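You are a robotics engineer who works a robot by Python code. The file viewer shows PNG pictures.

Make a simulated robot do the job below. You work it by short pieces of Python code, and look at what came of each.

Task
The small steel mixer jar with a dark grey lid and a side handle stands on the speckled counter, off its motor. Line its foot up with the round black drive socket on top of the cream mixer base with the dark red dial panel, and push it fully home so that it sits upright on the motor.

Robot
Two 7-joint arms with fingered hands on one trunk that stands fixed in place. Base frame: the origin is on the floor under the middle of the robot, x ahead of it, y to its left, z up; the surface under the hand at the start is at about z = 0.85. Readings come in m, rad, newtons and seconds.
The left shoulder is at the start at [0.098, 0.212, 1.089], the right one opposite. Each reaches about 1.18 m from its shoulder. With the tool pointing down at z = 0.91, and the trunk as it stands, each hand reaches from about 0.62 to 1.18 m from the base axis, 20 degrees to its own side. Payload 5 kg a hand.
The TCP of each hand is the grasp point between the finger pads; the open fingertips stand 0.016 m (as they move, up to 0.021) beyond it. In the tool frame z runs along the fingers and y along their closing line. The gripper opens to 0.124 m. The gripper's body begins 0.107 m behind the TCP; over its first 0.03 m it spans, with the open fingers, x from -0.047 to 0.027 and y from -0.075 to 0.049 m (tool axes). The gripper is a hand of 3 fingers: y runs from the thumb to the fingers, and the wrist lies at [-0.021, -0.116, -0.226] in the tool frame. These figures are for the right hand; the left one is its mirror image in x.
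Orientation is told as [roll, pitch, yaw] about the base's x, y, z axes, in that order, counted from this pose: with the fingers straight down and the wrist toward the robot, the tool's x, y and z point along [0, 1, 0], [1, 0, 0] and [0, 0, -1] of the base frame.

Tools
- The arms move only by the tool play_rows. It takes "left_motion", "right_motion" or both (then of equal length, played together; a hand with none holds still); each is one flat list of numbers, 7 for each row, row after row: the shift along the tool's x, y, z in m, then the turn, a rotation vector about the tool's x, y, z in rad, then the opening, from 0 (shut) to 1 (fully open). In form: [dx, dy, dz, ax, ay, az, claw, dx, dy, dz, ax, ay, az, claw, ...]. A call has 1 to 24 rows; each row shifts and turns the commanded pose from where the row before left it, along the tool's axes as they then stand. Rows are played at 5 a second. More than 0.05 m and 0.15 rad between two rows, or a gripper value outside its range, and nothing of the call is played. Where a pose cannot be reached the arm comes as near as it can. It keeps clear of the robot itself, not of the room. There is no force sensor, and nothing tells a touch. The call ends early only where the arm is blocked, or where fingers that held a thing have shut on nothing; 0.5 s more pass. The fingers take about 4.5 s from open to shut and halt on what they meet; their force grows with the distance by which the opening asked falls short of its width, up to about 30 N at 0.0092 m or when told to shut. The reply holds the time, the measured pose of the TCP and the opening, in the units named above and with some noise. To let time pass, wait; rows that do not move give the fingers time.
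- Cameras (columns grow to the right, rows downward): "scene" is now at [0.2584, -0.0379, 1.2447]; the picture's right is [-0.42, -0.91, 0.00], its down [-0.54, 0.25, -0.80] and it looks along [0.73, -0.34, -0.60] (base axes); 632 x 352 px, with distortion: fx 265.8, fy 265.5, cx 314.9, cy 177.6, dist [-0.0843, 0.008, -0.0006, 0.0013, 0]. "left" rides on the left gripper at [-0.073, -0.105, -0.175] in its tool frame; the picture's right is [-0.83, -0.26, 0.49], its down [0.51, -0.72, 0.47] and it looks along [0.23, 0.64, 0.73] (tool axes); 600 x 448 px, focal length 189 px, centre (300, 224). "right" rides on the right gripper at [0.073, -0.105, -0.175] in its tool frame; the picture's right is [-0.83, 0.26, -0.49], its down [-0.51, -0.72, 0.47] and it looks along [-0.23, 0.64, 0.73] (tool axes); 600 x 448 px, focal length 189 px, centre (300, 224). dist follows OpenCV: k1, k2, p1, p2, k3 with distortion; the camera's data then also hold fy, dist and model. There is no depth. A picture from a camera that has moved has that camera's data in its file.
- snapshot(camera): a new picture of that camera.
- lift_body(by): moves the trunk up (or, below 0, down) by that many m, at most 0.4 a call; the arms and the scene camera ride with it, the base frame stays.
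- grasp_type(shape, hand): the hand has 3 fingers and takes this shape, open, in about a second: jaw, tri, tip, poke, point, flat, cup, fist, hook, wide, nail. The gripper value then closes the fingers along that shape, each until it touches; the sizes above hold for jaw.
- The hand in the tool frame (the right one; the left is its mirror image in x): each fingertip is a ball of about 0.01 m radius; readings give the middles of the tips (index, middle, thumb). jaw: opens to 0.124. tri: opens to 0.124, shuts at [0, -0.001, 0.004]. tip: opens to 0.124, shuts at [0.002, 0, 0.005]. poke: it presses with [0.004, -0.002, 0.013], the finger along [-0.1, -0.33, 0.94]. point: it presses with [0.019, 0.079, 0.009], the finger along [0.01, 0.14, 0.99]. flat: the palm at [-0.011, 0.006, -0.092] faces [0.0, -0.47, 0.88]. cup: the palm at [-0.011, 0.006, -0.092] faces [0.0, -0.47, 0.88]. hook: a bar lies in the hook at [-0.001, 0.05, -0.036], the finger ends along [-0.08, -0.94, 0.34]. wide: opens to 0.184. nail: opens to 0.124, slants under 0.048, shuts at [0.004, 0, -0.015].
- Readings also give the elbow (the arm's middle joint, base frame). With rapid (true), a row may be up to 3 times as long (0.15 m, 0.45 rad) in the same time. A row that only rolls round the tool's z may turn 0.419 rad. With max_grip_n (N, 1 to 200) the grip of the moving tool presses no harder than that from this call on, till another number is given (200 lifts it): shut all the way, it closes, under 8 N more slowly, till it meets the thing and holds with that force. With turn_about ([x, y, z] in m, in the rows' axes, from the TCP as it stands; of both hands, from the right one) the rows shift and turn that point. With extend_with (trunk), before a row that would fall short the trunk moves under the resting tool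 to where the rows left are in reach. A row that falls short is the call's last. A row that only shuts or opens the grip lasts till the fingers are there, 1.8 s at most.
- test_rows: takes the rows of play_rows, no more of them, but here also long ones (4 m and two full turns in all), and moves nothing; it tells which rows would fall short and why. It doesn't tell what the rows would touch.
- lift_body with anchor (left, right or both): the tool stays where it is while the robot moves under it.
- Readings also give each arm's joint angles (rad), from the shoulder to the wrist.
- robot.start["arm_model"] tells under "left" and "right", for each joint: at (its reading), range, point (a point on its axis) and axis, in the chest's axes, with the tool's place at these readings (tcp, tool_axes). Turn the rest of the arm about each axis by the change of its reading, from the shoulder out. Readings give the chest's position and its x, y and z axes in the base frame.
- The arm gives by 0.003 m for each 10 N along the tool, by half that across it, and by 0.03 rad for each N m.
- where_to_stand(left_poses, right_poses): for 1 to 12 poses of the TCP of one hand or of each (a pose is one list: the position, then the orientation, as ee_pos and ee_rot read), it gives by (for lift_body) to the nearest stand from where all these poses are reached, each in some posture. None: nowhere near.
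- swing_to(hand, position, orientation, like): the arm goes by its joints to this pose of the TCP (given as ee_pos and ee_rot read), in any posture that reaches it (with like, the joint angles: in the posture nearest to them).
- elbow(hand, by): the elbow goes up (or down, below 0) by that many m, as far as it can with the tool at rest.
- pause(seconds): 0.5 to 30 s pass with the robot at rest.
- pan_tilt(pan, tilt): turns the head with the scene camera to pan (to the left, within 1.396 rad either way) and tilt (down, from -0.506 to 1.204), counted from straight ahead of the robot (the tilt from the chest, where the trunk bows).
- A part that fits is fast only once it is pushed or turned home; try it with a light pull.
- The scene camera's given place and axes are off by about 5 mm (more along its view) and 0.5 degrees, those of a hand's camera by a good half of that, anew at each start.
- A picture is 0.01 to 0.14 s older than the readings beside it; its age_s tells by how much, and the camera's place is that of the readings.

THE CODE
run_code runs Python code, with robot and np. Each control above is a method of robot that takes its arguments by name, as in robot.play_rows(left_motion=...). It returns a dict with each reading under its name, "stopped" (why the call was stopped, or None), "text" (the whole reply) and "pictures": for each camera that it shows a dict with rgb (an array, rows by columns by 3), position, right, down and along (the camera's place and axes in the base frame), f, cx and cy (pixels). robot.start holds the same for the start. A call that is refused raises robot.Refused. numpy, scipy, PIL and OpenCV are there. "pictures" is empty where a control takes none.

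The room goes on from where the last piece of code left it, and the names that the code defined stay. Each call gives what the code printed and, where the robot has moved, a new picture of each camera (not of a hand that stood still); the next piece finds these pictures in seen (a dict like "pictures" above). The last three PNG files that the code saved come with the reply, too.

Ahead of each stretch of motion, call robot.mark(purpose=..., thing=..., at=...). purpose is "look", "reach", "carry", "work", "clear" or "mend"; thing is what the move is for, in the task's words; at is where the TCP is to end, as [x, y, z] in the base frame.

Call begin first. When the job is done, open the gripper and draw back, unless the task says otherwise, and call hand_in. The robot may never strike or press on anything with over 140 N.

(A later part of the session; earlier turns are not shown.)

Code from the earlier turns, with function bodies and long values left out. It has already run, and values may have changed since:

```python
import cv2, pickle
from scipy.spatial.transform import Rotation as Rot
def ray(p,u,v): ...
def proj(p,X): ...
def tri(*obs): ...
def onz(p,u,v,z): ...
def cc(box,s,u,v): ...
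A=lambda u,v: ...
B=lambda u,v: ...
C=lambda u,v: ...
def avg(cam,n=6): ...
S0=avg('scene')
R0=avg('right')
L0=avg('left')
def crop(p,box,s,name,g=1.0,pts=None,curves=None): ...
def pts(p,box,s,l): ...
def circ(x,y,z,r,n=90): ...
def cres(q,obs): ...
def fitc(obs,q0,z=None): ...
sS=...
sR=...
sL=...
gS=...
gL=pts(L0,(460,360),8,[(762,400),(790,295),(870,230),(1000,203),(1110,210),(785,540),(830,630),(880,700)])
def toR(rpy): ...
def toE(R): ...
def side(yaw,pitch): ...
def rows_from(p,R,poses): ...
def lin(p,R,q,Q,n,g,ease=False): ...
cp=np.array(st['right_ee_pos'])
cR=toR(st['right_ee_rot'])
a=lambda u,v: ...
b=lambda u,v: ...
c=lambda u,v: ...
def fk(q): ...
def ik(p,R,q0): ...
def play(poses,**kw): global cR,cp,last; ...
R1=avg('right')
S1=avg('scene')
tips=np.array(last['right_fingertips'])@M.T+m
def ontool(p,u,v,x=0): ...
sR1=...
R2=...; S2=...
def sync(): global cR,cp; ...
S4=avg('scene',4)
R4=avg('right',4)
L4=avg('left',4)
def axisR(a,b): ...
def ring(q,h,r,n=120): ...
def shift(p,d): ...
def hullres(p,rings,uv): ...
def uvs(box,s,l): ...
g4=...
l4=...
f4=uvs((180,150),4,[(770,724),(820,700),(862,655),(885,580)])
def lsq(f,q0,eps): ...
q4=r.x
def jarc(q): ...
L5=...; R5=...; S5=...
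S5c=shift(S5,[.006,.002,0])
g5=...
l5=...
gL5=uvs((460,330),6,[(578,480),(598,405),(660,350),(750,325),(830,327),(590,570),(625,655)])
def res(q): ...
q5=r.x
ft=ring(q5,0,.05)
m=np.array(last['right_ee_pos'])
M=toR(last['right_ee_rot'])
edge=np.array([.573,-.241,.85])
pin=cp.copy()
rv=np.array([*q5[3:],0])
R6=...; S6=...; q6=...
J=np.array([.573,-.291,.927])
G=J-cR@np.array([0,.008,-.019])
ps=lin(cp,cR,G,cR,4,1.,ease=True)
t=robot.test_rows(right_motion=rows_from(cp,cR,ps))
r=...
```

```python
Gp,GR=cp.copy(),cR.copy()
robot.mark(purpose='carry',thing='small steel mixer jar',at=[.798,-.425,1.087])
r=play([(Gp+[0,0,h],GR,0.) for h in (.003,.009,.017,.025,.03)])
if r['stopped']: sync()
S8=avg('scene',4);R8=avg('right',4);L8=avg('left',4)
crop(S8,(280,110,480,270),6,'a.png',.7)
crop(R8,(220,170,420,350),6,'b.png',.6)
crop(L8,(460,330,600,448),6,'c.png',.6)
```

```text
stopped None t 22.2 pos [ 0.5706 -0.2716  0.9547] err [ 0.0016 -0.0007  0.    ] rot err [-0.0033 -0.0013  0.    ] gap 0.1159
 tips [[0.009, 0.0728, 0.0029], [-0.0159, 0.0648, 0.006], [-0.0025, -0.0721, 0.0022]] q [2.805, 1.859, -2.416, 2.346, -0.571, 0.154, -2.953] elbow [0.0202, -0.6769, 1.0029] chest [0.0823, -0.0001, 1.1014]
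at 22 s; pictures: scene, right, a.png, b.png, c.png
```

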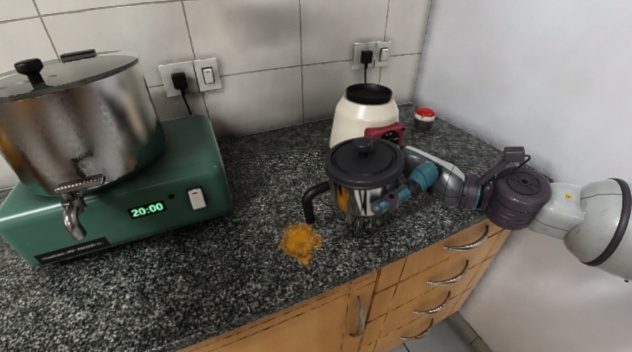

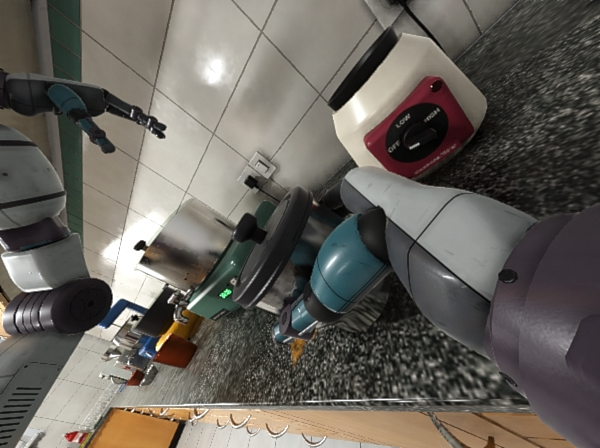

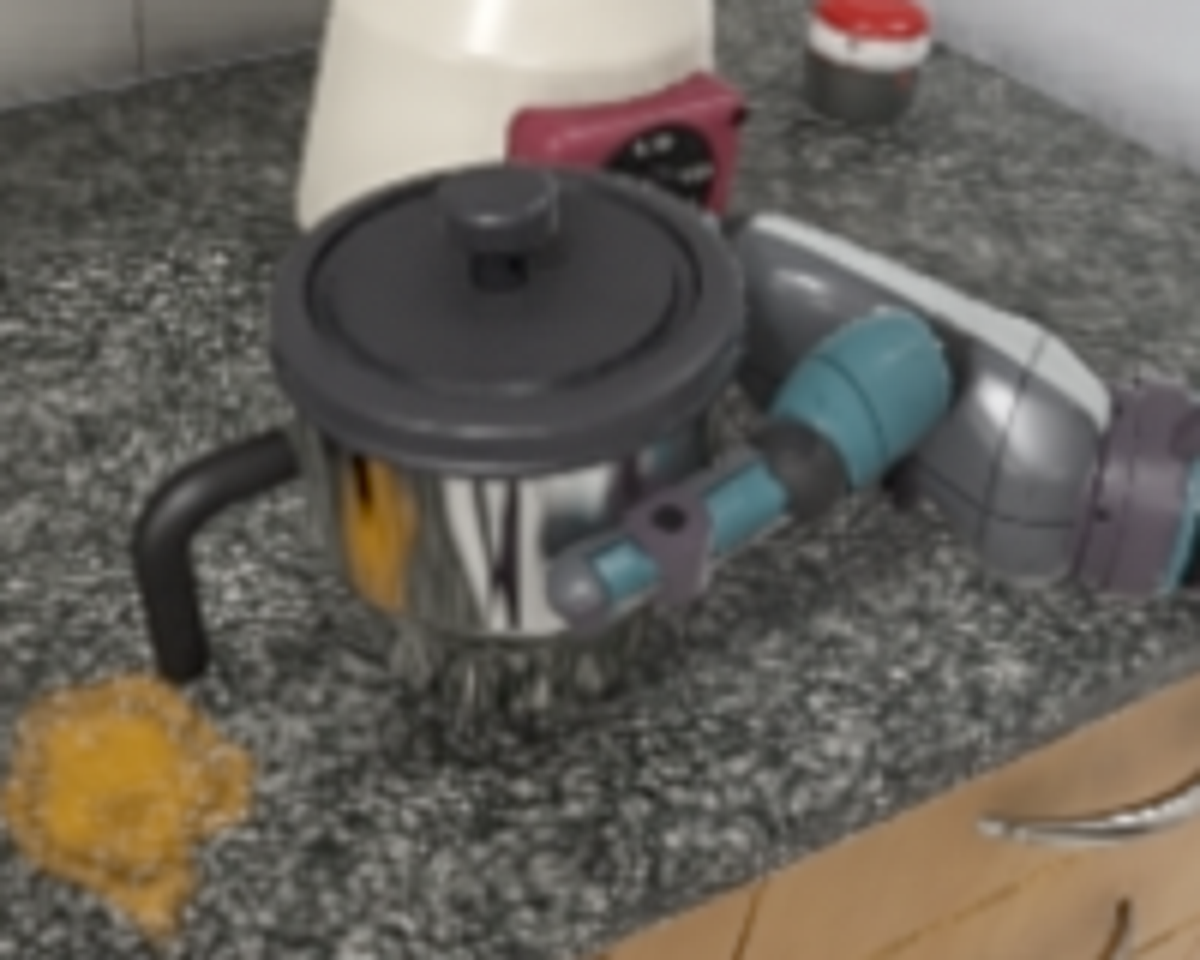

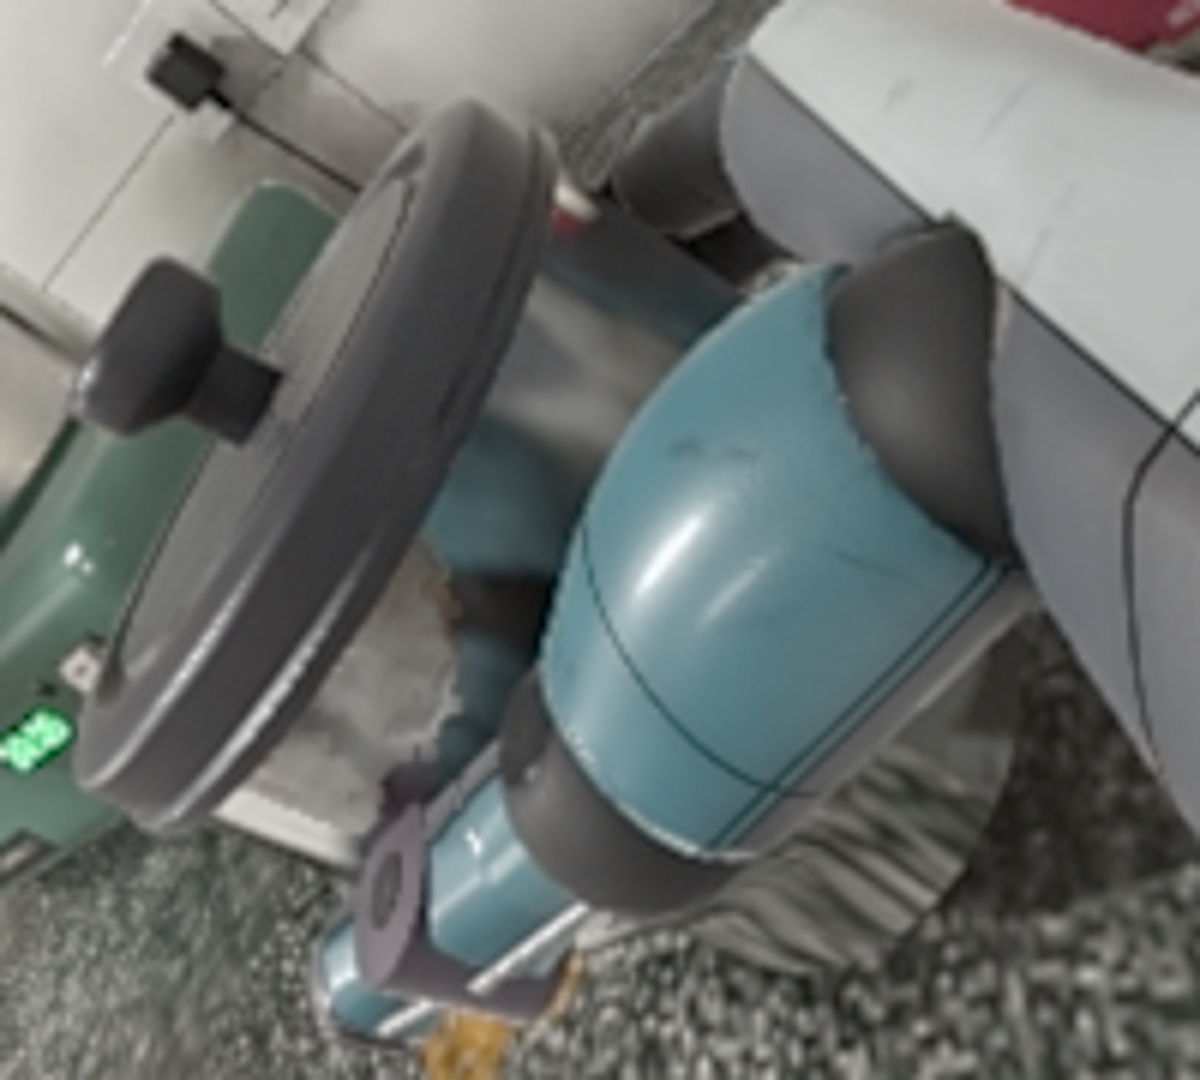

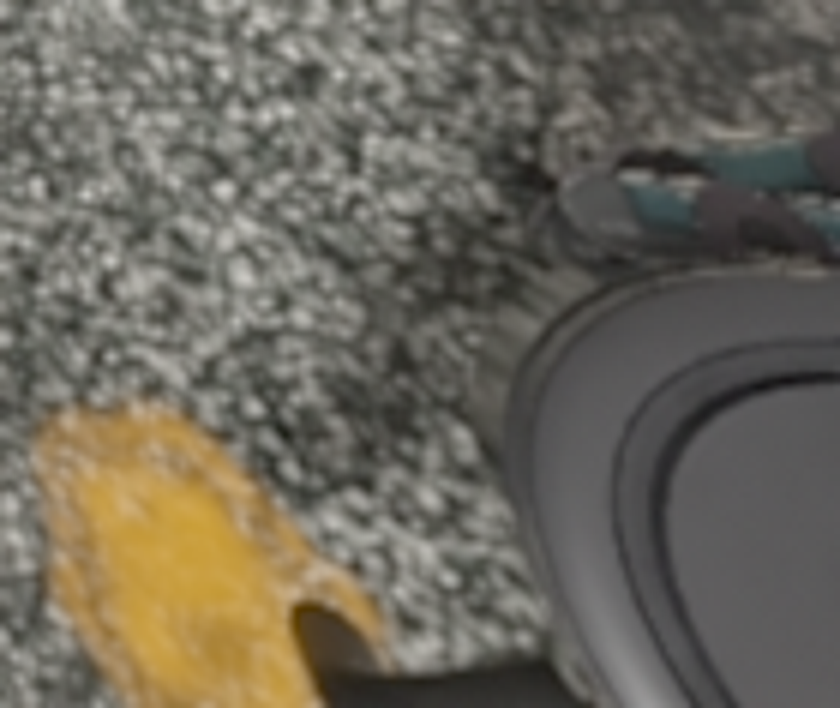

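```python
m8=np.array(last['right_ee_pos']);M8=toR(last['right_ee_rot']);tips8=np.array(last['right_fingertips'])@M8.T+m8
# counter-plane matches
xs=np.arange(.45,1.05,.001);ys=np.arange(-.85,.05,.001)
GX,GY=np.meshgrid(xs,ys,indexing='ij');GP=np.stack([GX.ravel(),GY.ravel(),np.full(GX.size,.85)],1)
def ortho(p):
    uv=proj(p,GP).reshape(*GX.shape,2).astype(np.float32)
    d=((GP-p['position'])@p['along']).reshape(GX.shape);uv[d<.05]=-10
    g=np.array(p['rgb'],np.float32).mean(2)
    o=cv2.remap(g,uv[...,0],uv[...,1],cv2.INTER_CUBIC);o=np.log(np.clip(o,0,255)+10)
    return cv2.GaussianBlur(o,(0,0),2)-cv2.GaussianBlur(o,(0,0),7)
imgs=dict(S0=S0,R0=R0,L0=L0,R1=R1,R4=R4,R8=R8)
O={k:ortho(v) for k,v in imgs.items()}
def match(a,b,Oa,Ob):
    out=[];h=28;s=18
    for i in range(50,len(xs)-50,35):
        for j in range(50,len(ys)-50,35):
            T=Oa[i-h:i+h+1,j-h:j+h+1];I=Ob[i-h-s:i+h+s+1,j-h-s:j+h+s+1]
            if min(T.std(),I.std())<.02 or np.abs(T).max()>.65 or np.abs(I[s:-s,s:-s]).max()>.65: continue
            c=cv2.matchTemplate(I,T,cv2.TM_CCOEFF_NORMED);u,v=np.unravel_index(c.argmax(),c.shape)
            if c.max()<.6 or min(u,v)==0 or max(u,v)==2*s: continue
            c2=c.copy();c2[max(0,u-7):u+8,max(0,v-7):v+8]=0
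            if c2.max()>c.max()-.3: continue
            du=.5*(c[u-1,v]-c[u+1,v])/(c[u-1,v]-2*c[u,v]+c[u+1,v]);dv=.5*(c[u,v-1]-c[u,v+1])/(c[u,v-1]-2*c[u,v]+c[u,v+1])
            X=np.array([xs[i],ys[j],.85]);Y=X+[(u+du-s)*.001,(v+dv-s)*.001,0]
            out.append(np.r_[proj(a,X)[0],proj(b,Y)[0],(Y-X)[:2]])
    return np.array(out)
import itertools
MT={}
for a_,b_ in itertools.combinations(imgs,2):
    o=match(imgs[a_],imgs[b_],O[a_],O[b_])
    if len(o)>1: MT[a_,b_]=o;print(a_,b_,len(o),o[:,4:].mean(0),o[:,4:].std(0))
```

```text
S0 R0 141 [0.0103 0.0043] [0.0013 0.0014]
S0 L0 76 [0.0052 0.0022] [0.0012 0.001 ]
S0 R1 67 [0.0065 0.0015] [0.0008 0.0011]
S0 R4 14 [ 0.0034 -0.0002] [0.0002 0.0006]
S0 R8 16 [0.0044 0.0015] [0.0003 0.0005]
R0 L0 73 [-0.0062 -0.0018] [0.0006 0.0006]
R0 R1 83 [-0.0043 -0.0027] [0.0008 0.0008]
R0 R4 18 [-0.0075 -0.0011] [0.0025 0.0014]
R0 R8 23 [-0.0057 -0.0012] [0.001  0.0008]
L0 R1 44 [ 0.0008 -0.0013] [0.0012 0.0013]
L0 R4 3 [-0.011   0.0053] [0.0009 0.0002]
L0 R8 5 [-0.0051  0.002 ] [0.0005 0.0005]
R1 R4 16 [-0.0053  0.0013] [0.003  0.0025]
R1 R8 21 [-0.0026  0.0009] [0.0008 0.0004]
R4 R8 24 [0.0025 0.0004] [0.0024 0.0023]
at 22 s; pictures: none, as the robot has not moved
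```

```python
def corr(p,c):
    p=dict(p);Cm=np.stack([p['right'],p['down'],p['along']],1)
    p['position']=np.array(p['position'])+Cm@c[:3];Cm=Cm@Rot.from_rotvec(c[3:]).as_matrix()
    p['right'],p['down'],p['along']=Cm.T;return p
def norm_xy(p,uv):
    uv=np.array(uv,float)
    if 'dist' in p:
        Km=np.array([[p['f'],0,p['cx']],[0,p['fy'],p['cy']],[0,0,1.]]);return cv2.undistortPoints(uv[:,None].copy(),Km,np.array(p['dist']))[:,0]
    return (uv-[p['cx'],p['cy']])/p['f']
def onzs(p,uv,z):
    n=norm_xy(p,uv);d=n[:,:1]*p['right']+n[:,1:]*p['down']+p['along'];return p['position']+d*((z-p['position'][2])/d[:,2:])
imgs.update(S1=S1,S4=S4,S5=S5,S6=S6,S8=S8,R5=R5,R6=R6,L5=L5,L8=L8,L4=L4,R2=R2,S2=S2)
U=lambda o:[(u,v) for _,u,v in o]
obs=[('S0','0','groove',U(gS)),('L0','0','groove',U(gL)),('S4','4','groove',g4),('R4','4','lid',l4),('R4','4','foot',f4),('S5','5','groove',g5),('R5','5','lid',l5),('L5','5','groove',gL5),
('R5','5','foot',uvs((220,180),6,[(850,912),(920,878),(975,812),(1012,725),(1025,630)])),
('R1','0','lid',uvs((220,230),8,[(560,88),(470,108),(390,165),(185,420),(145,520),(130,610),(155,715),(230,800),(320,828),(420,805),(520,725),(620,620),(700,500),(745,370),(752,260),(715,165),(640,105)])),
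('R6','6','lid',uvs((220,180),6,[(530,103),(450,130),(370,195),(200,420),(140,560),(120,670),(150,740),(230,780),(320,750),(420,660),(520,530),(600,380),(637,230),(610,145)])),
('S6','6','lid',uvs((280,110),6,[(327,350),(350,288),(420,243),(740,310),(777,385),(760,465),(690,513),(580,527),(470,503),(380,455)])),
('S0','0','lid',uvs((280,135),8,[(355,290),(390,210),(470,158),(600,130),(800,160),(900,225),(958,320),(940,440),(860,505),(700,537),(560,525),(430,465),(370,390)])),
('L0','0','lid',uvs((460,360),8,[(617,350),(645,230),(720,155),(850,115),(980,103),(630,460),(680,590)])),
('S8','8','groove',uvs((280,110),6,[(307,295),(335,238),(400,195),(600,180),(670,218),(702,280),(675,345),(605,390),(500,408),(400,390),(335,350)])),
('S8','8','lid',uvs((280,110),6,[(272,320),(300,240),(370,187),(430,168),(680,193),(735,260),(743,340),(700,410),(620,455),(510,474),(400,457),(310,405)])),
('L8','8','groove',uvs((460,330),6,[(615,490),(635,420),(700,365),(780,342),(622,570),(650,650)])),
('R8','8','lid',uvs((220,170),6,[(470,97),(420,122),(350,210),(290,315),(200,465),(125,610),(80,730),(85,785),(160,832),(230,785),(330,670),(420,535),(500,360),(553,190),(535,130)])),
('R8','8','foot',uvs((220,170),6,[(815,973),(880,945),(945,882),(992,795),(1015,700)])),
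('S0','0','step',uvs((280,135),8,[(420,668),(470,700),(660,745),(730,738),(800,712)])),
('S8','8','step',uvs((280,110),6,[(360,595),(400,615),(490,635),(550,635)])),
('R4','4','step',uvs((220,180),6,[(700,880),(755,820),(800,745)])),('R5','5','step',uvs((220,180),6,[(680,855),(740,795),(780,730)])),
('R0','s','rim',U(sR)),('R1','s','rim',U(sR1)),('L0','s','rim',U(sL)),('S0','s','rim',U(sS))]
kn=[('R4','4',cc((180,150),4,300,375)),('R5','5',cc((220,180),6,200,338)),('R8','8',cc((220,170),6,147,345)),('R6','6',cc((220,180),6,215,313))]
tipobs=[('S8',tips8[2],cc((280,110),6,579,593)),('S1',tips[2],cc((360,90),7,598,712)),('S1',tips[0],cc((360,90),7,232,248)),('S1',tips[1],cc((360,90),7,238,317))]
par=dict(S=(np.zeros(6),[.005,.005,.008,.009,.009,.009]),L=(np.zeros(6),[.003,.003,.005,.006,.006,.006]),R=(np.zeros(6),[.003,.003,.005,.006,.006,.006]),
 zc=([.85],[.005]),groove=([.13,.054],[.01,.01]),lid=([.128,.066,.115,.067],[.005,.01,.005,.01]),foot=([.051],[.01]),step=([.047,.059],[.01,.01]),kn=([.151],[.01]),sock=([.802,-.432,1.028,.056],[.02]*4),
 j0=([.572,-.267],[.02]*2),j6=([.573,-.291],[.02]*2),j4=(q4,[.02]*3+[.2]*2),j5=(q5,[.02]*3+[.2]*2),j8=([.573,-.28,.875,-.1,0],[.02]*3+[.2]*2))
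def unpack(x):
    d={};i=0
    for k,(v,s) in par.items(): d[k]=x[i:i+len(v)];i+=len(v)
    return d
def jq(d,k):
    q=d['j'+k];return q if len(q)==5 else np.r_[q,d['zc'],0,0]
def shape(d,k,kind):
    if kind=='rim': return [circ(*d['sock'],n=120)]
    if kind=='rimlow': return [circ(*d['sock'][:2],*d['low'],n=120)]
    q=jq(d,k)
    if kind=='lid': return [ring(q,*d['lid'][:2]),ring(q,*d['lid'][2:])]
    if kind=='foot': return [ring(q,0,d['foot'][0])]
    return [ring(q,*d[kind])]
def BA(x,show=False):
    d=unpack(x);I={k:corr(v,d[k[0]]) for k,v in imgs.items()};out=[]
    for (a_,b_),o in MT.items():
        e=proj(I[b_],onzs(I[a_],o[:,:2],d['zc'][0]))-o[:,2:4];out.append(e.ravel()*min(1,(15/len(o))**.5))
        if show: print(a_,b_,np.sqrt((e**2).mean()).round(2),end='; ')
    for im,k,kind,uv in obs:
        e=np.array(hullres(I[im],shape(d,k,kind),uv));out.append(e)
        if show: print(im,kind,e.mean().round(2),e.std().round(2),end='; ')
    for im,k,uv in kn: out.append(proj(I[im],ring(jq(d,k),d['kn'][0],0,1))[0]-uv)
    for im,X,uv in tipobs:
        out.append(.7*(proj(I[im],X)[0]-uv))
        if show: print('tip',out[-1].round(1),end='; ')
    out.append(.5*(x-X0)/SG)
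    return np.concatenate(out)
def solve(show=True):
    global X0,SG,D
    X0=np.concatenate([v for v,s in par.values()]);SG=np.concatenate([s for v,s in par.values()])
    r=lsq(BA,X0,SG*.02);BA(r.x,show);D=unpack(r.x);print()
    for k,v in D.items(): print(k,v)
solve()
q8=D['j8'];print('tilt',np.degrees(q8[3:]),'tips in jar',(tips8-q8[:3])@axisR(*q8[3:]),'centre in tool',M8.T@(ring(q8,.078,0,1)[0]-m8))
```

```text
S0 R0 0.26; S0 L0 0.21; S0 R1 0.39; S0 R4 0.53; S0 R8 0.27; R0 L0 0.36; R0 R1 0.55; R0 R4 0.78; R0 R8 0.62; L0 R1 0.2; L0 R4 0.57; L0 R8 0.66; R1 R4 0.87; R1 R8 0.55; R4 R8 1.13; S0 groove -0.09 0.5; L0 groove 0.15 0.4; S4 groove 0.34 0.92; R4 lid -0.17 0.52; R4 foot -0.28 0.5; S5 groove 0.0 0.59; R5 lid 0.07 0.63; L5 groove -0.18 0.88; R5 foot -0.04 0.5; R1 lid 0.22 0.58; R6 lid -0.39 0.64; S6 lid 0.08 0.6; S0 lid 0.04 0.46; L0 lid -0.39 0.74; S8 groove -0.3 0.61; S8 lid 0.32 0.59; L8 groove -0.32 0.41; R8 lid -0.02 0.53; R8 foot 0.34 0.58; S0 step -0.22 0.26; S8 step -0.19 0.18; R4 step -0.22 0.32; R5 step 0.53 0.23; R0 rim 0.41 0.27; R1 rim -0.15 0.36; L0 rim 0.02 0.47; S0 rim -0.44 0.5; tip [-0.2 -0.3]; tip [ 0.1 -0.2]; tip [-0.1 -0. ]; tip [0.3 0.1]; 
S [ 0.0047  0.0022  0.0052  0.0044 -0.0136 -0.0041]
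L [ 0.004   0.0014  0.0008 -0.0007 -0.0085 -0.0049]
R [ 0.0036  0.0002  0.0012 -0.0032 -0.0058 -0.0088]
zc [0.8467]
groove [0.1302 0.0546]
lid [0.1297 0.0644 0.115  0.0664]
foot [0.0476]
step [0.0522 0.0632]
kn [0.1531]
sock [ 0.8047 -0.4324  1.0245  0.0563]
j0 [ 0.571  -0.2706]
j6 [ 0.5722 -0.2924]
j4 [ 0.5693 -0.2762  0.8735 -0.3358  0.0226]
j5 [ 0.5711 -0.2927  0.8543 -0.1554  0.006 ]
j8 [ 0.5716 -0.2869  0.875  -0.1239  0.0063]
tilt [-7.0964  0.3613] tips in jar [[ 0.0706 -0.0066  0.0881]
 [ 0.0627 -0.002   0.0634]
 [-0.0717  0.0221  0.0802]] centre in tool [-0.0029  0.0026 -0.0049]
at 22 s; pictures: none, as the robot has not moved
```

```python
footT=M8.T@(q8[:3]-m8);axT=M8.T@axisR(*q8[3:])[:,2];print(footT,axT)
sock=D['sock'][:3].copy()
def carry(dyaw,n=22):
    Qn=Rot.from_euler('z',dyaw,degrees=True).as_matrix()@axisR(*q8[3:]).T@M8
    end=sock+[0,0,.028]-Qn@footT
    P0,P1,P2,P3=cp,cp+[.01,-.01,.21],end+[-.13,.08,.05],end
    w=Rot.from_matrix(cR.T@Qn).as_rotvec();ps=[]
    for i in range(1,n+1):
        t=i/n;t=.25*t+.75*(3*t*t-2*t**3)
        ps.append(((1-t)**3*P0+3*t*(1-t)**2*P1+3*t*t*(1-t)*P2+t**3*P3,cR@Rot.from_rotvec(w*t).as_matrix(),0.))
    return ps
for dy in (0,-8,-15):
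    ps=carry(dy);e,Qn,_=ps[-1]
    t=robot.test_rows(right_motion=rows_from(cp,cR,ps+[(e-[0,0,.06],Qn,0),(e-[0,0,.06],Rot.from_euler('x',4,degrees=True).as_matrix()@Qn,0)]));print(dy,e,t['text'])
for p,R_,_ in carry(0):
    f=p+R_@footT;print(f,round(np.hypot(*(f-sock)[:2]),3),p+R_@[-.03,.09,-.03])
```

```text
[-0.0809  0.0046 -0.0043] [ 0.9997 -0.0251 -0.0072]
0 [ 0.8032 -0.4271  1.1334] every row is in reach
right fingertips at the last pose, as now bent (base frame): [[0.876, -0.441, 1.08], [0.868, -0.434, 1.056], [0.733, -0.412, 1.075]]
-8 [ 0.8039 -0.4269  1.1334] every row is in reach
right fingertips at the last pose, as now bent (base frame): [[0.874, -0.45, 1.08], [0.867, -0.443, 1.056], [0.737, -0.402, 1.076]]
-15 [ 0.8046 -0.4269  1.1334] every row is in reach
right fingertips at the last pose, as now bent (base frame): [[0.872, -0.458, 1.079], [0.865, -0.45, 1.055], [0.741, -0.394, 1.076]]
[ 0.5704 -0.2863  0.8848] 0.276 [ 0.6506 -0.3226  0.9377]
[ 0.5715 -0.287   0.8993] 0.275 [ 0.6517 -0.3235  0.9522]
[ 0.5734 -0.2882  0.9173] 0.273 [ 0.6535 -0.3249  0.9701]
[ 0.5763 -0.2902  0.9377] 0.269 [ 0.6564 -0.3271  0.9903]
[ 0.5806 -0.293   0.9592] 0.264 [ 0.6606 -0.3302  1.0116]
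[ 0.5864 -0.2968  0.9807] 0.257 [ 0.6664 -0.3343  1.033 ]
[ 0.5939 -0.3017  1.0013] 0.248 [ 0.674  -0.3396  1.0534]
[ 0.6033 -0.3079  1.0202] 0.237 [ 0.6833 -0.3461  1.072 ]
[ 0.6146 -0.3151  1.0367] 0.223 [ 0.6945 -0.3537  1.0882]
[ 0.6276 -0.3235  1.0504] 0.208 [ 0.7076 -0.3625  1.1017]
[ 0.6423 -0.3329  1.0611] 0.19 [ 0.7222 -0.3723  1.1121]
[ 0.6584 -0.3431  1.0688] 0.171 [ 0.7383 -0.3828  1.1196]
[ 0.6755 -0.3539  1.0735] 0.151 [ 0.7554 -0.394   1.1241]
[ 0.6934 -0.365   1.0757] 0.13 [ 0.7733 -0.4055  1.126 ]
[ 0.7116 -0.3763  1.0756] 0.109 [ 0.7914 -0.4171  1.1256]
[ 0.7295 -0.3873  1.0737] 0.088 [ 0.8093 -0.4284  1.1235]
[ 0.7468 -0.3978  1.0705] 0.067 [ 0.8266 -0.4392  1.1201]
[ 0.7628 -0.4074  1.0665] 0.049 [ 0.8426 -0.4491  1.1159]
[ 0.7771 -0.416   1.0623] 0.032 [ 0.8569 -0.4579  1.1115]
[ 0.7892 -0.4232  1.0582] 0.018 [ 0.8689 -0.4653  1.1073]
[ 0.7985 -0.4287  1.0549] 0.007 [ 0.8783 -0.471   1.1038]
[ 0.8047 -0.4324  1.0525] 0.0 [ 0.8844 -0.4747  1.1014]
at 22 s; pictures: scene
```

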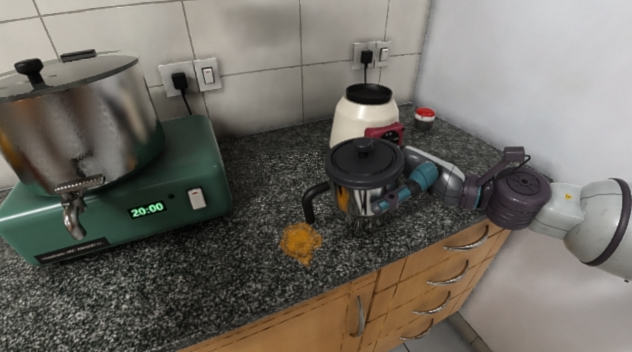

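```python
r=robot.pause(seconds=1.5);print(r['right_fingertips'],r['right_finger_gap'])
R9=avg('right',4)
def flow(a,b,boxes):
    o=[]
    for x0,y0,x1,y1 in boxes:
        A_=np.array(a['rgb'],np.float32).mean(2);B_=np.array(b['rgb'],np.float32).mean(2);s=8
        c=cv2.matchTemplate(B_[y0-s:y1+s,x0-s:x1+s],A_[y0:y1,x0:x1],cv2.TM_CCOEFF_NORMED);c=cv2.resize(c,None,fx=9,fy=9,interpolation=cv2.INTER_CUBIC)
        u,v=np.unravel_index(c.argmax(),c.shape);o.append(((v-4)/9-s,(u-4)/9-s,c.max()))
    return np.array(o)
print(flow(R8,R9,[(230,210,268,246),(285,182,315,215),(230,285,262,312)]))
```

```text
[[0.0079, 0.0718, 0.0028], [-0.0159, 0.0648, 0.006], [-0.0008, -0.0702, 0.0021]] 0.116
[[ 0.3333 -0.5556  0.9988]
 [ 0.3333 -0.1111  0.9932]
 [-0.5556 -0.7778  0.9687]]
at 24 s; pictures: scene
```

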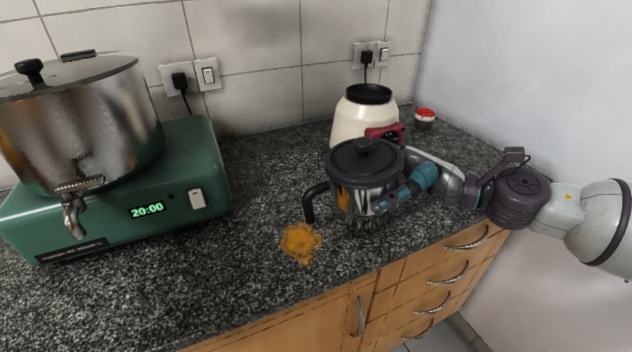

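```python
ps=carry(-8)
robot.mark(purpose='carry',thing='small steel mixer jar',at=[float(v) for v in ps[-1][0]])
r=play(ps)
if r['stopped']: sync()
Sa=avg('scene',5);Ra=avg('right',5);La=avg('left',5)
ma=np.array(last['right_ee_pos']);Ma=toR(last['right_ee_rot'])
print(flow(R8,Ra,[(230,210,268,246),(285,182,315,215),(230,285,262,312)]))
def qfrom(m,M):
    a=M@axT;return np.r_[m+M@footT,-a[1],a[0]]
qa=qfrom(ma,Ma);print(qa)
def jarc(q): return [ring(q,*D['groove']),ring(q,*D['lid'][2:]),circ(*D['sock']),ring(q,0,D['foot'][0]),ring(q,*D['step'])]
crop(corr(Sa,D['S']),(310,0,450,120),9,'a.png',.7,curves=jarc(qa))
crop(corr(Ra,D['R']),(220,170,440,390),5,'b.png',.6,curves=jarc(qa))
crop(corr(La,D['L']),(470,150,600,300),7,'c.png',.6,curves=jarc(qa))
```

```text
stopped None t 29.0 pos [ 0.804  -0.4252  1.1351] err [0.0001 0.0017 0.0017] rot err [ 0.0001  0.002  -0.0013] gap 0.116
 tips [[0.0079, 0.0718, 0.0028], [-0.0159, 0.0648, 0.006], [-0.0001, -0.0715, 0.0024]] q [2.257, 1.468, -1.574, 1.742, -0.222, 0.314, -2.885] elbow [0.1794, -0.6827, 1.0932] chest [0.0823, -0.0003, 1.1019]
[[ 0.4444 -1.1111  0.7692]
 [ 0.     -0.3333  0.895 ]
 [ 5.7778 -8.3333  0.4623]]
[ 0.8046 -0.4307  1.0542  0.0001  0.002 ]
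at 29 s; pictures: scene, right, a.png, b.png, c.png
```

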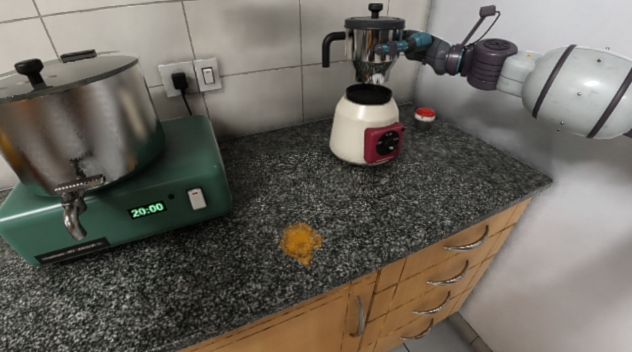

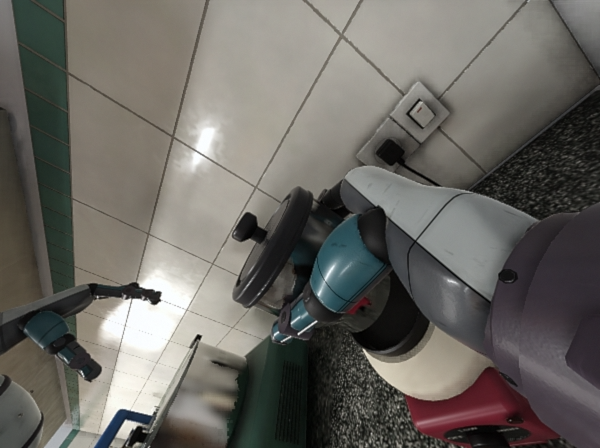

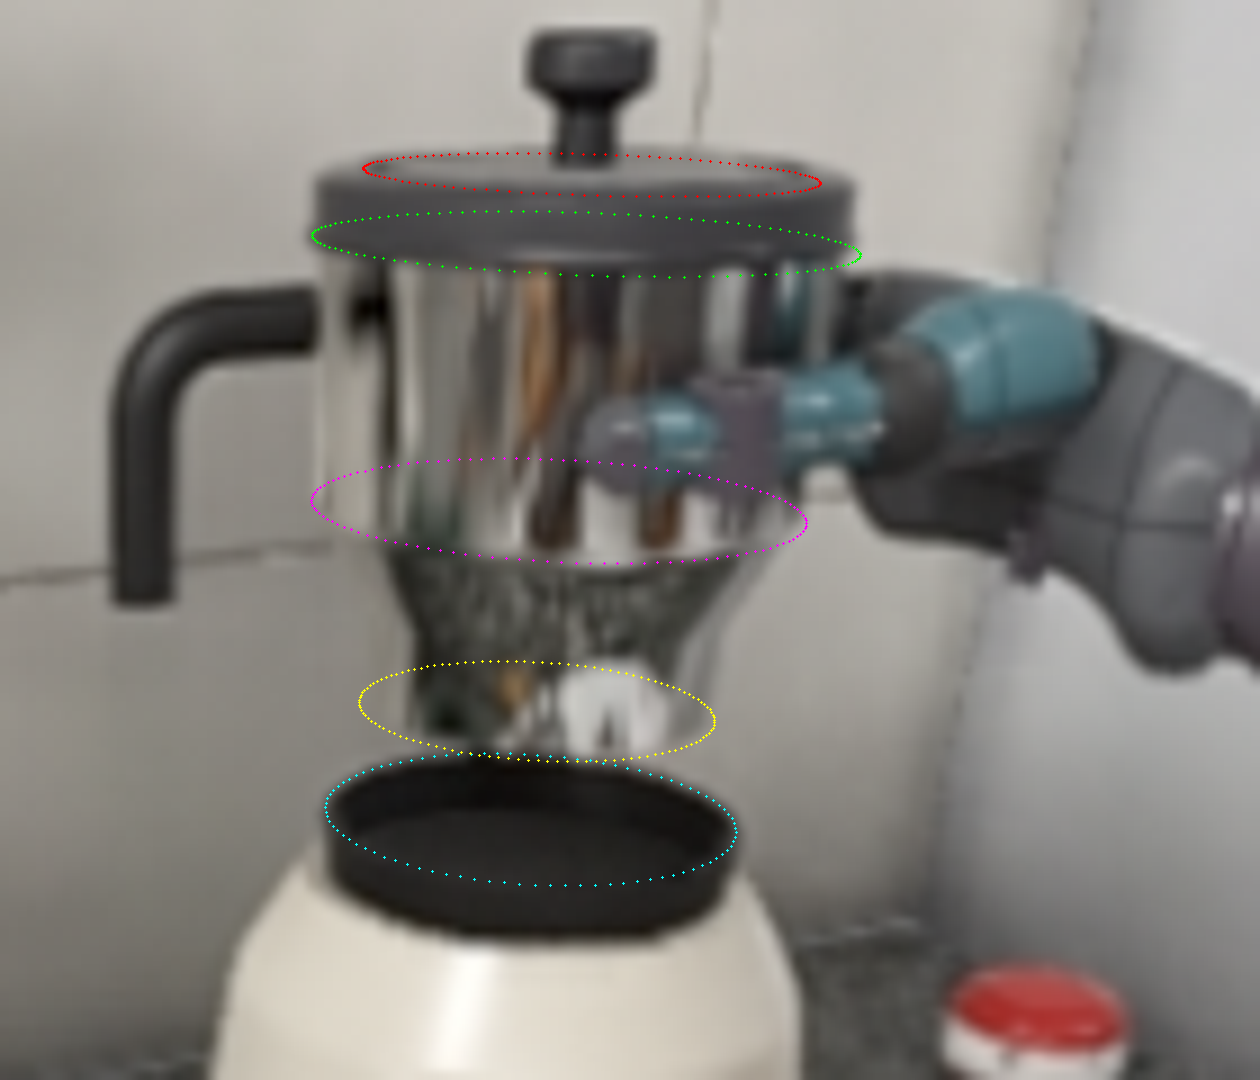

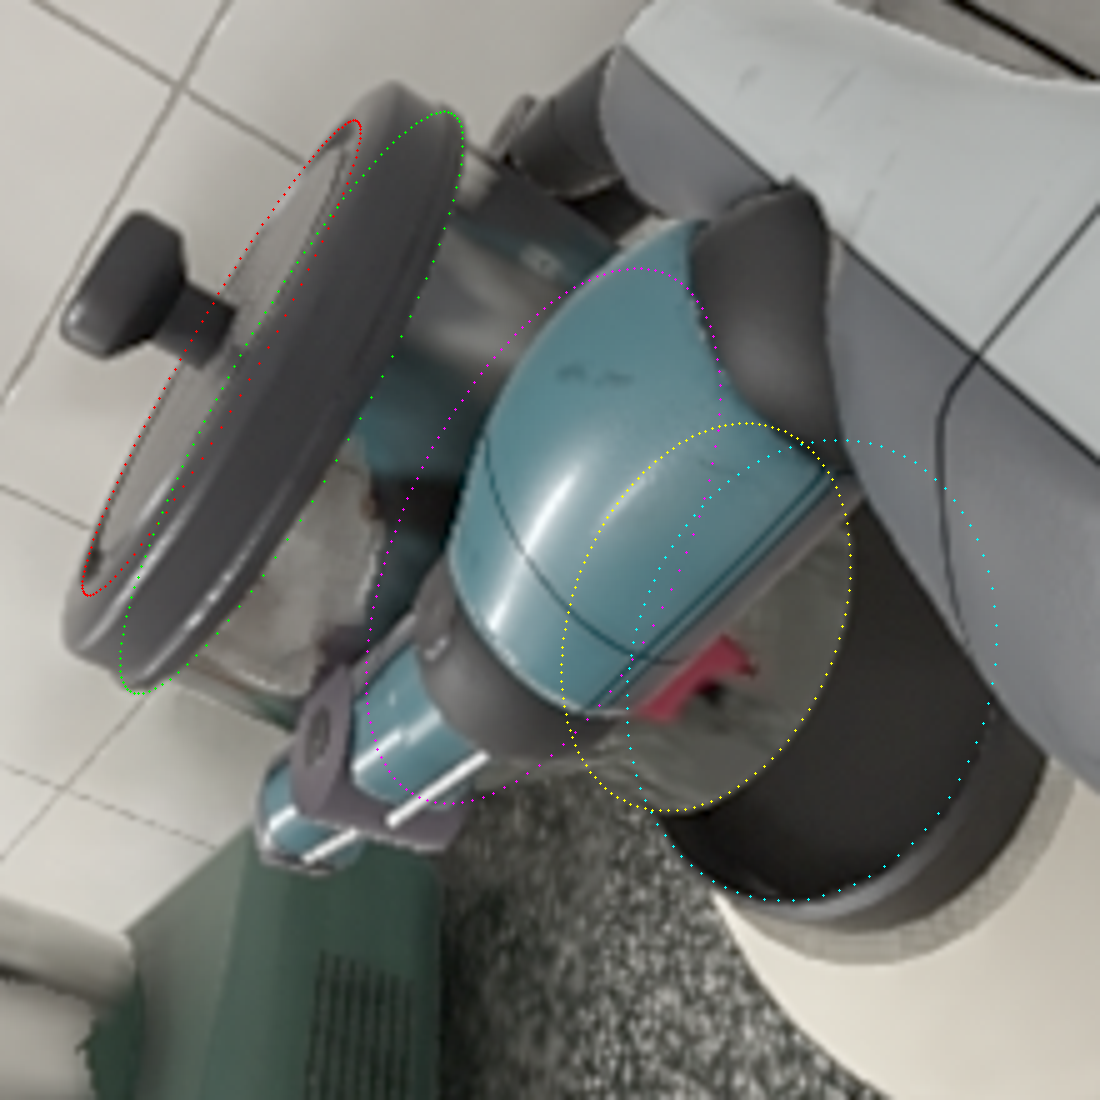

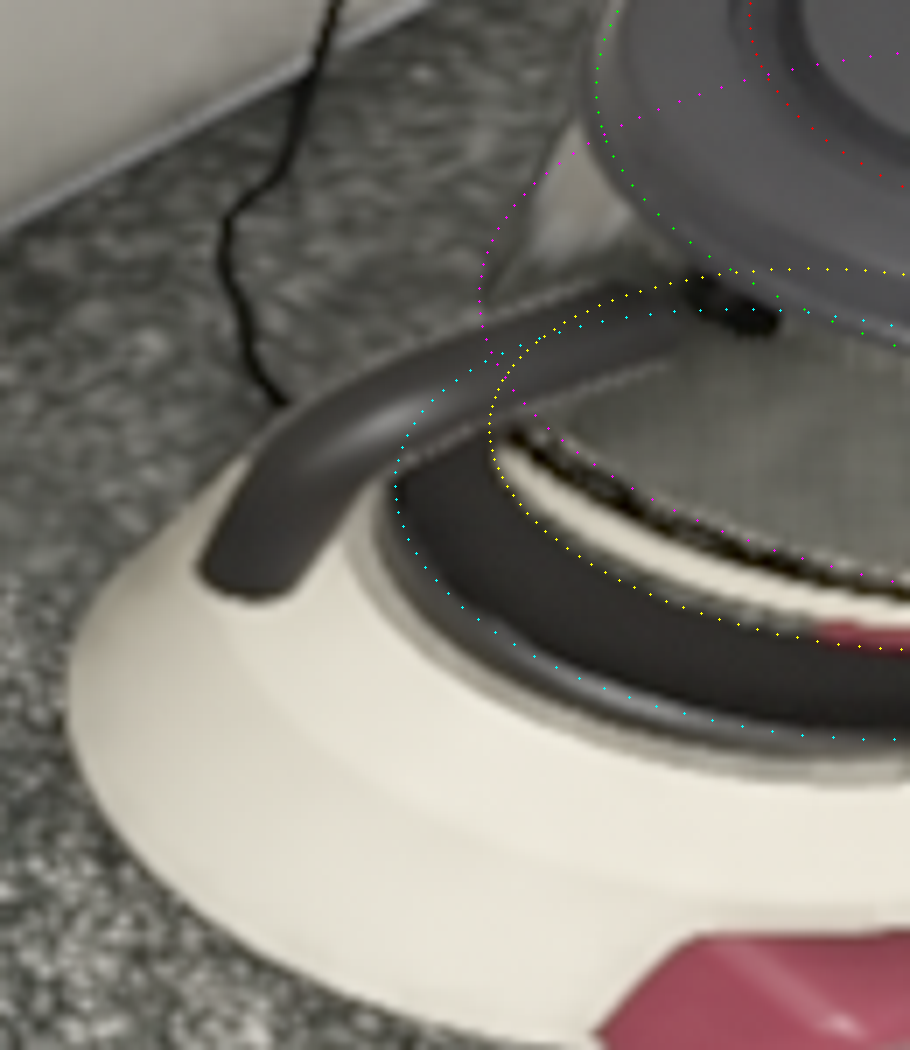

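```python
imgs.update(Sa=Sa,Ra=Ra,La=La)
par['ja']=(qa,[.003]*3+[.03]*2);par['low']=([1.011,.0555],[.005,.003])
obs+=[('Ra','a','lid',uvs((220,170),5,[(392,80),(350,105),(290,185),(160,390),(100,520),(62,625),(140,692),(190,655),(270,560),(350,445),(420,295),(463,150)])),
('Ra','a','foot',uvs((220,170),5,[(670,812),(730,790),(790,735),(830,665),(850,590)])),
('Ra','s','rimlow',uvs((220,170),5,[(780,922),(840,935),(910,920),(975,872),(1020,815),(1043,770)])),
('R1','s','rimlow',uvs((295,95),8,[(190,518),(250,502),(350,445),(450,368),(530,290),(567,225)])),
('La','s','rimlow',uvs((470,150),7,[(375,510),(400,590),(470,655),(570,712),(700,748),(850,760)])),
('Sa','s','rimlow',uvs((310,0),9,[(345,900),(420,930),(520,942),(640,938),(710,910)])),
('La','a','foot',uvs((470,150),7,[(492,450),(520,508),(600,570),(700,613),(800,640),(890,652)])),
('La','a','lid',uvs((470,150),7,[(585,30),(585,120),(630,205),(720,280),(820,325),(900,347)])),
('Sa','a','lid',uvs((310,0),9,[(313,200),(312,235),(400,262),(550,273),(720,272),(850,245),(855,195),(780,157),(660,147),(480,145),(370,155)]))]
solve(False)
print('offset',D['sock'][:3]-D['ja'][:3],np.degrees(D['ja'][3:]))
crop(corr(Ra,D['R']),(330,260,440,370),10,'a.png',.5,curves=[circ(*D['sock']),circ(*D['sock'][:2],*D['low']),circ(*D['sock'][:3],.052)])
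crop(Sa,(335,50,410,115),14,'b.png',.8)
```

```text
S [ 0.0048  0.0017  0.0053  0.0042 -0.0135 -0.0034]
L [ 0.0054  0.0012 -0.0003 -0.0004 -0.0098 -0.0023]
R [ 0.0027  0.0004  0.0012 -0.003  -0.0057 -0.0082]
zc [0.8478]
groove [0.1298 0.0544]
lid [0.1295 0.0643 0.1146 0.0661]
foot [0.0474]
step [0.052  0.0631]
kn [0.1527]
sock [ 0.8029 -0.4322  1.0253  0.0562]
j0 [ 0.5704 -0.2703]
j6 [ 0.5717 -0.2921]
j4 [ 0.5686 -0.276   0.8747 -0.3368  0.0239]
j5 [ 0.5705 -0.2926  0.8554 -0.1568  0.0067]
j8 [ 0.5709 -0.2867  0.8762 -0.1245  0.0073]
ja [ 0.804  -0.4303  1.0548 -0.0031  0.0094]
low [1.0107 0.0569]
offset [-0.0012 -0.0019 -0.0294] [-0.1804  0.5375]
at 29 s; pictures: a.png, b.png
```

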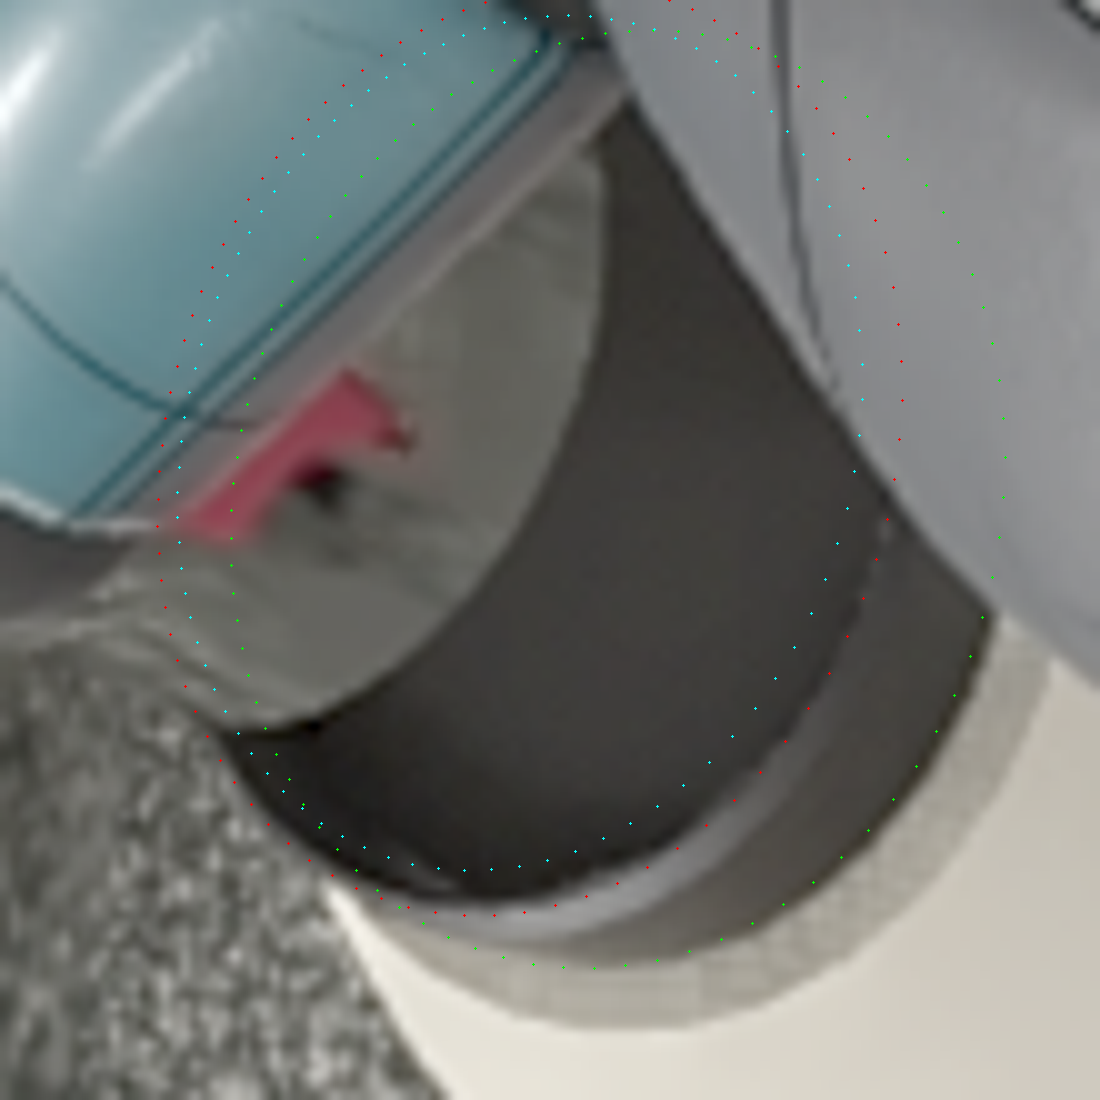

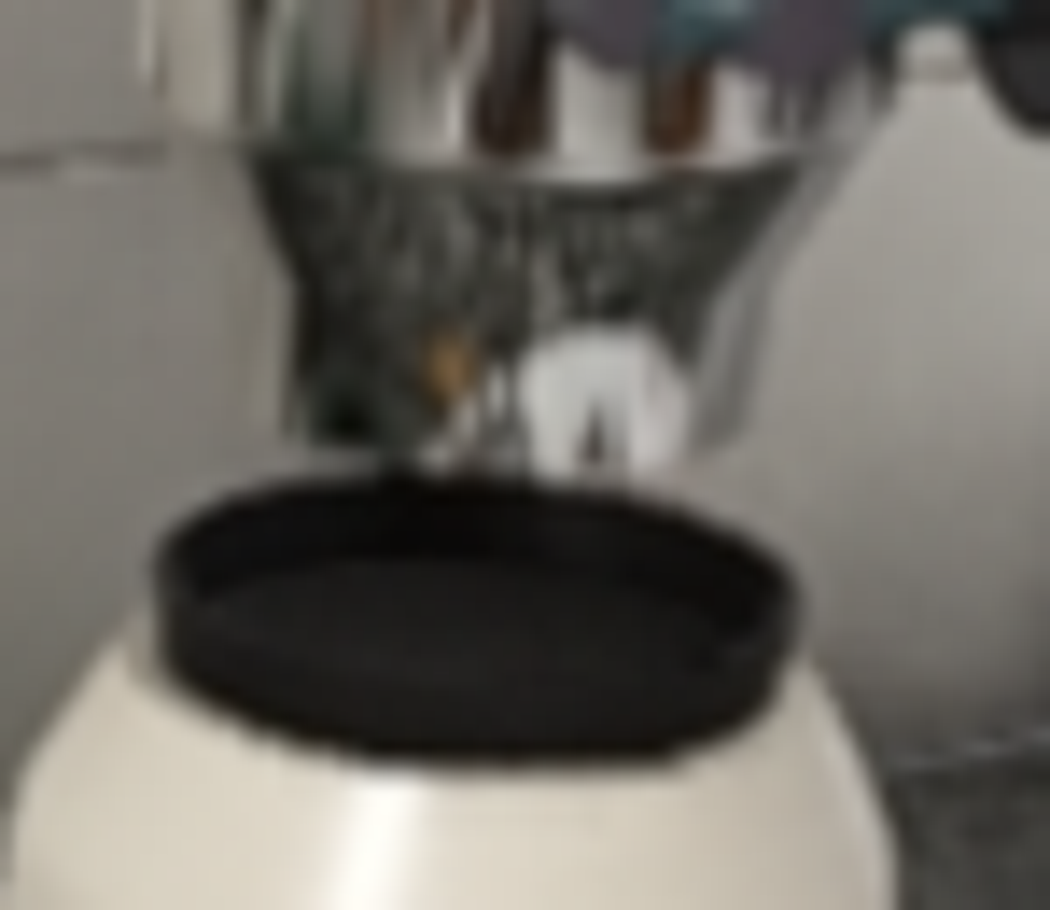

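```python
p0=cp.copy();dxy=np.array([-.0012,-.0014,0])
ps=[(p0+dxy*min(1,h/.018)-[0,0,h],cR,0.) for h in (.004,.011,.018,.025,.030,.034,.038,.041,.044)]
robot.mark(purpose='carry',thing='small steel mixer jar into the drive socket',at=[float(v) for v in ps[-1][0]])
r=play(ps)
if r['stopped']: sync()
def look(q=None):
    global Sb,Rb,Lb,mb,Mb
    Sb=avg('scene',5);Rb=avg('right',5);Lb=avg('left',5)
    mb=np.array(last['right_ee_pos']);Mb=toR(last['right_ee_rot'])
    if q is None: q=np.r_[D['sock'][:2],1.011,0,0]
    crop(corr(Sb,D['S']),(310,0,450,120),9,'a.png',.7,curves=jarc(q))
    crop(corr(Rb,D['R']),(210,160,430,380),5,'b.png',.6,curves=jarc(q))
    crop(corr(Lb,D['L']),(470,150,600,300),7,'c.png',.6,curves=jarc(q))
look();print(flow(Ra,Rb,[(230,210,268,246),(285,182,315,215),(230,285,262,312)]))
```

```text
stopped None t 31.4 pos [ 0.8022 -0.4316  1.0916] err [-0.0005 -0.0033  0.0022] rot err [ 0.0001  0.002  -0.0013] gap 0.116
 tips [[0.0079, 0.0718, 0.0028], [-0.0159, 0.0648, 0.006], [-0.0001, -0.0715, 0.0024]] q [1.841, 1.466, -1.213, 1.737, -0.133, 0.318, -3.032] elbow [0.182, -0.6849, 1.0728] chest [0.0824, -0.0003, 1.1019]
[[-0.1111 -0.2222  0.9826]
 [ 0.     -0.1111  0.9931]
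 [-0.2222  0.2222  0.9679]]
at 31 s; pictures: scene, right, a.png, b.png, c.png
```

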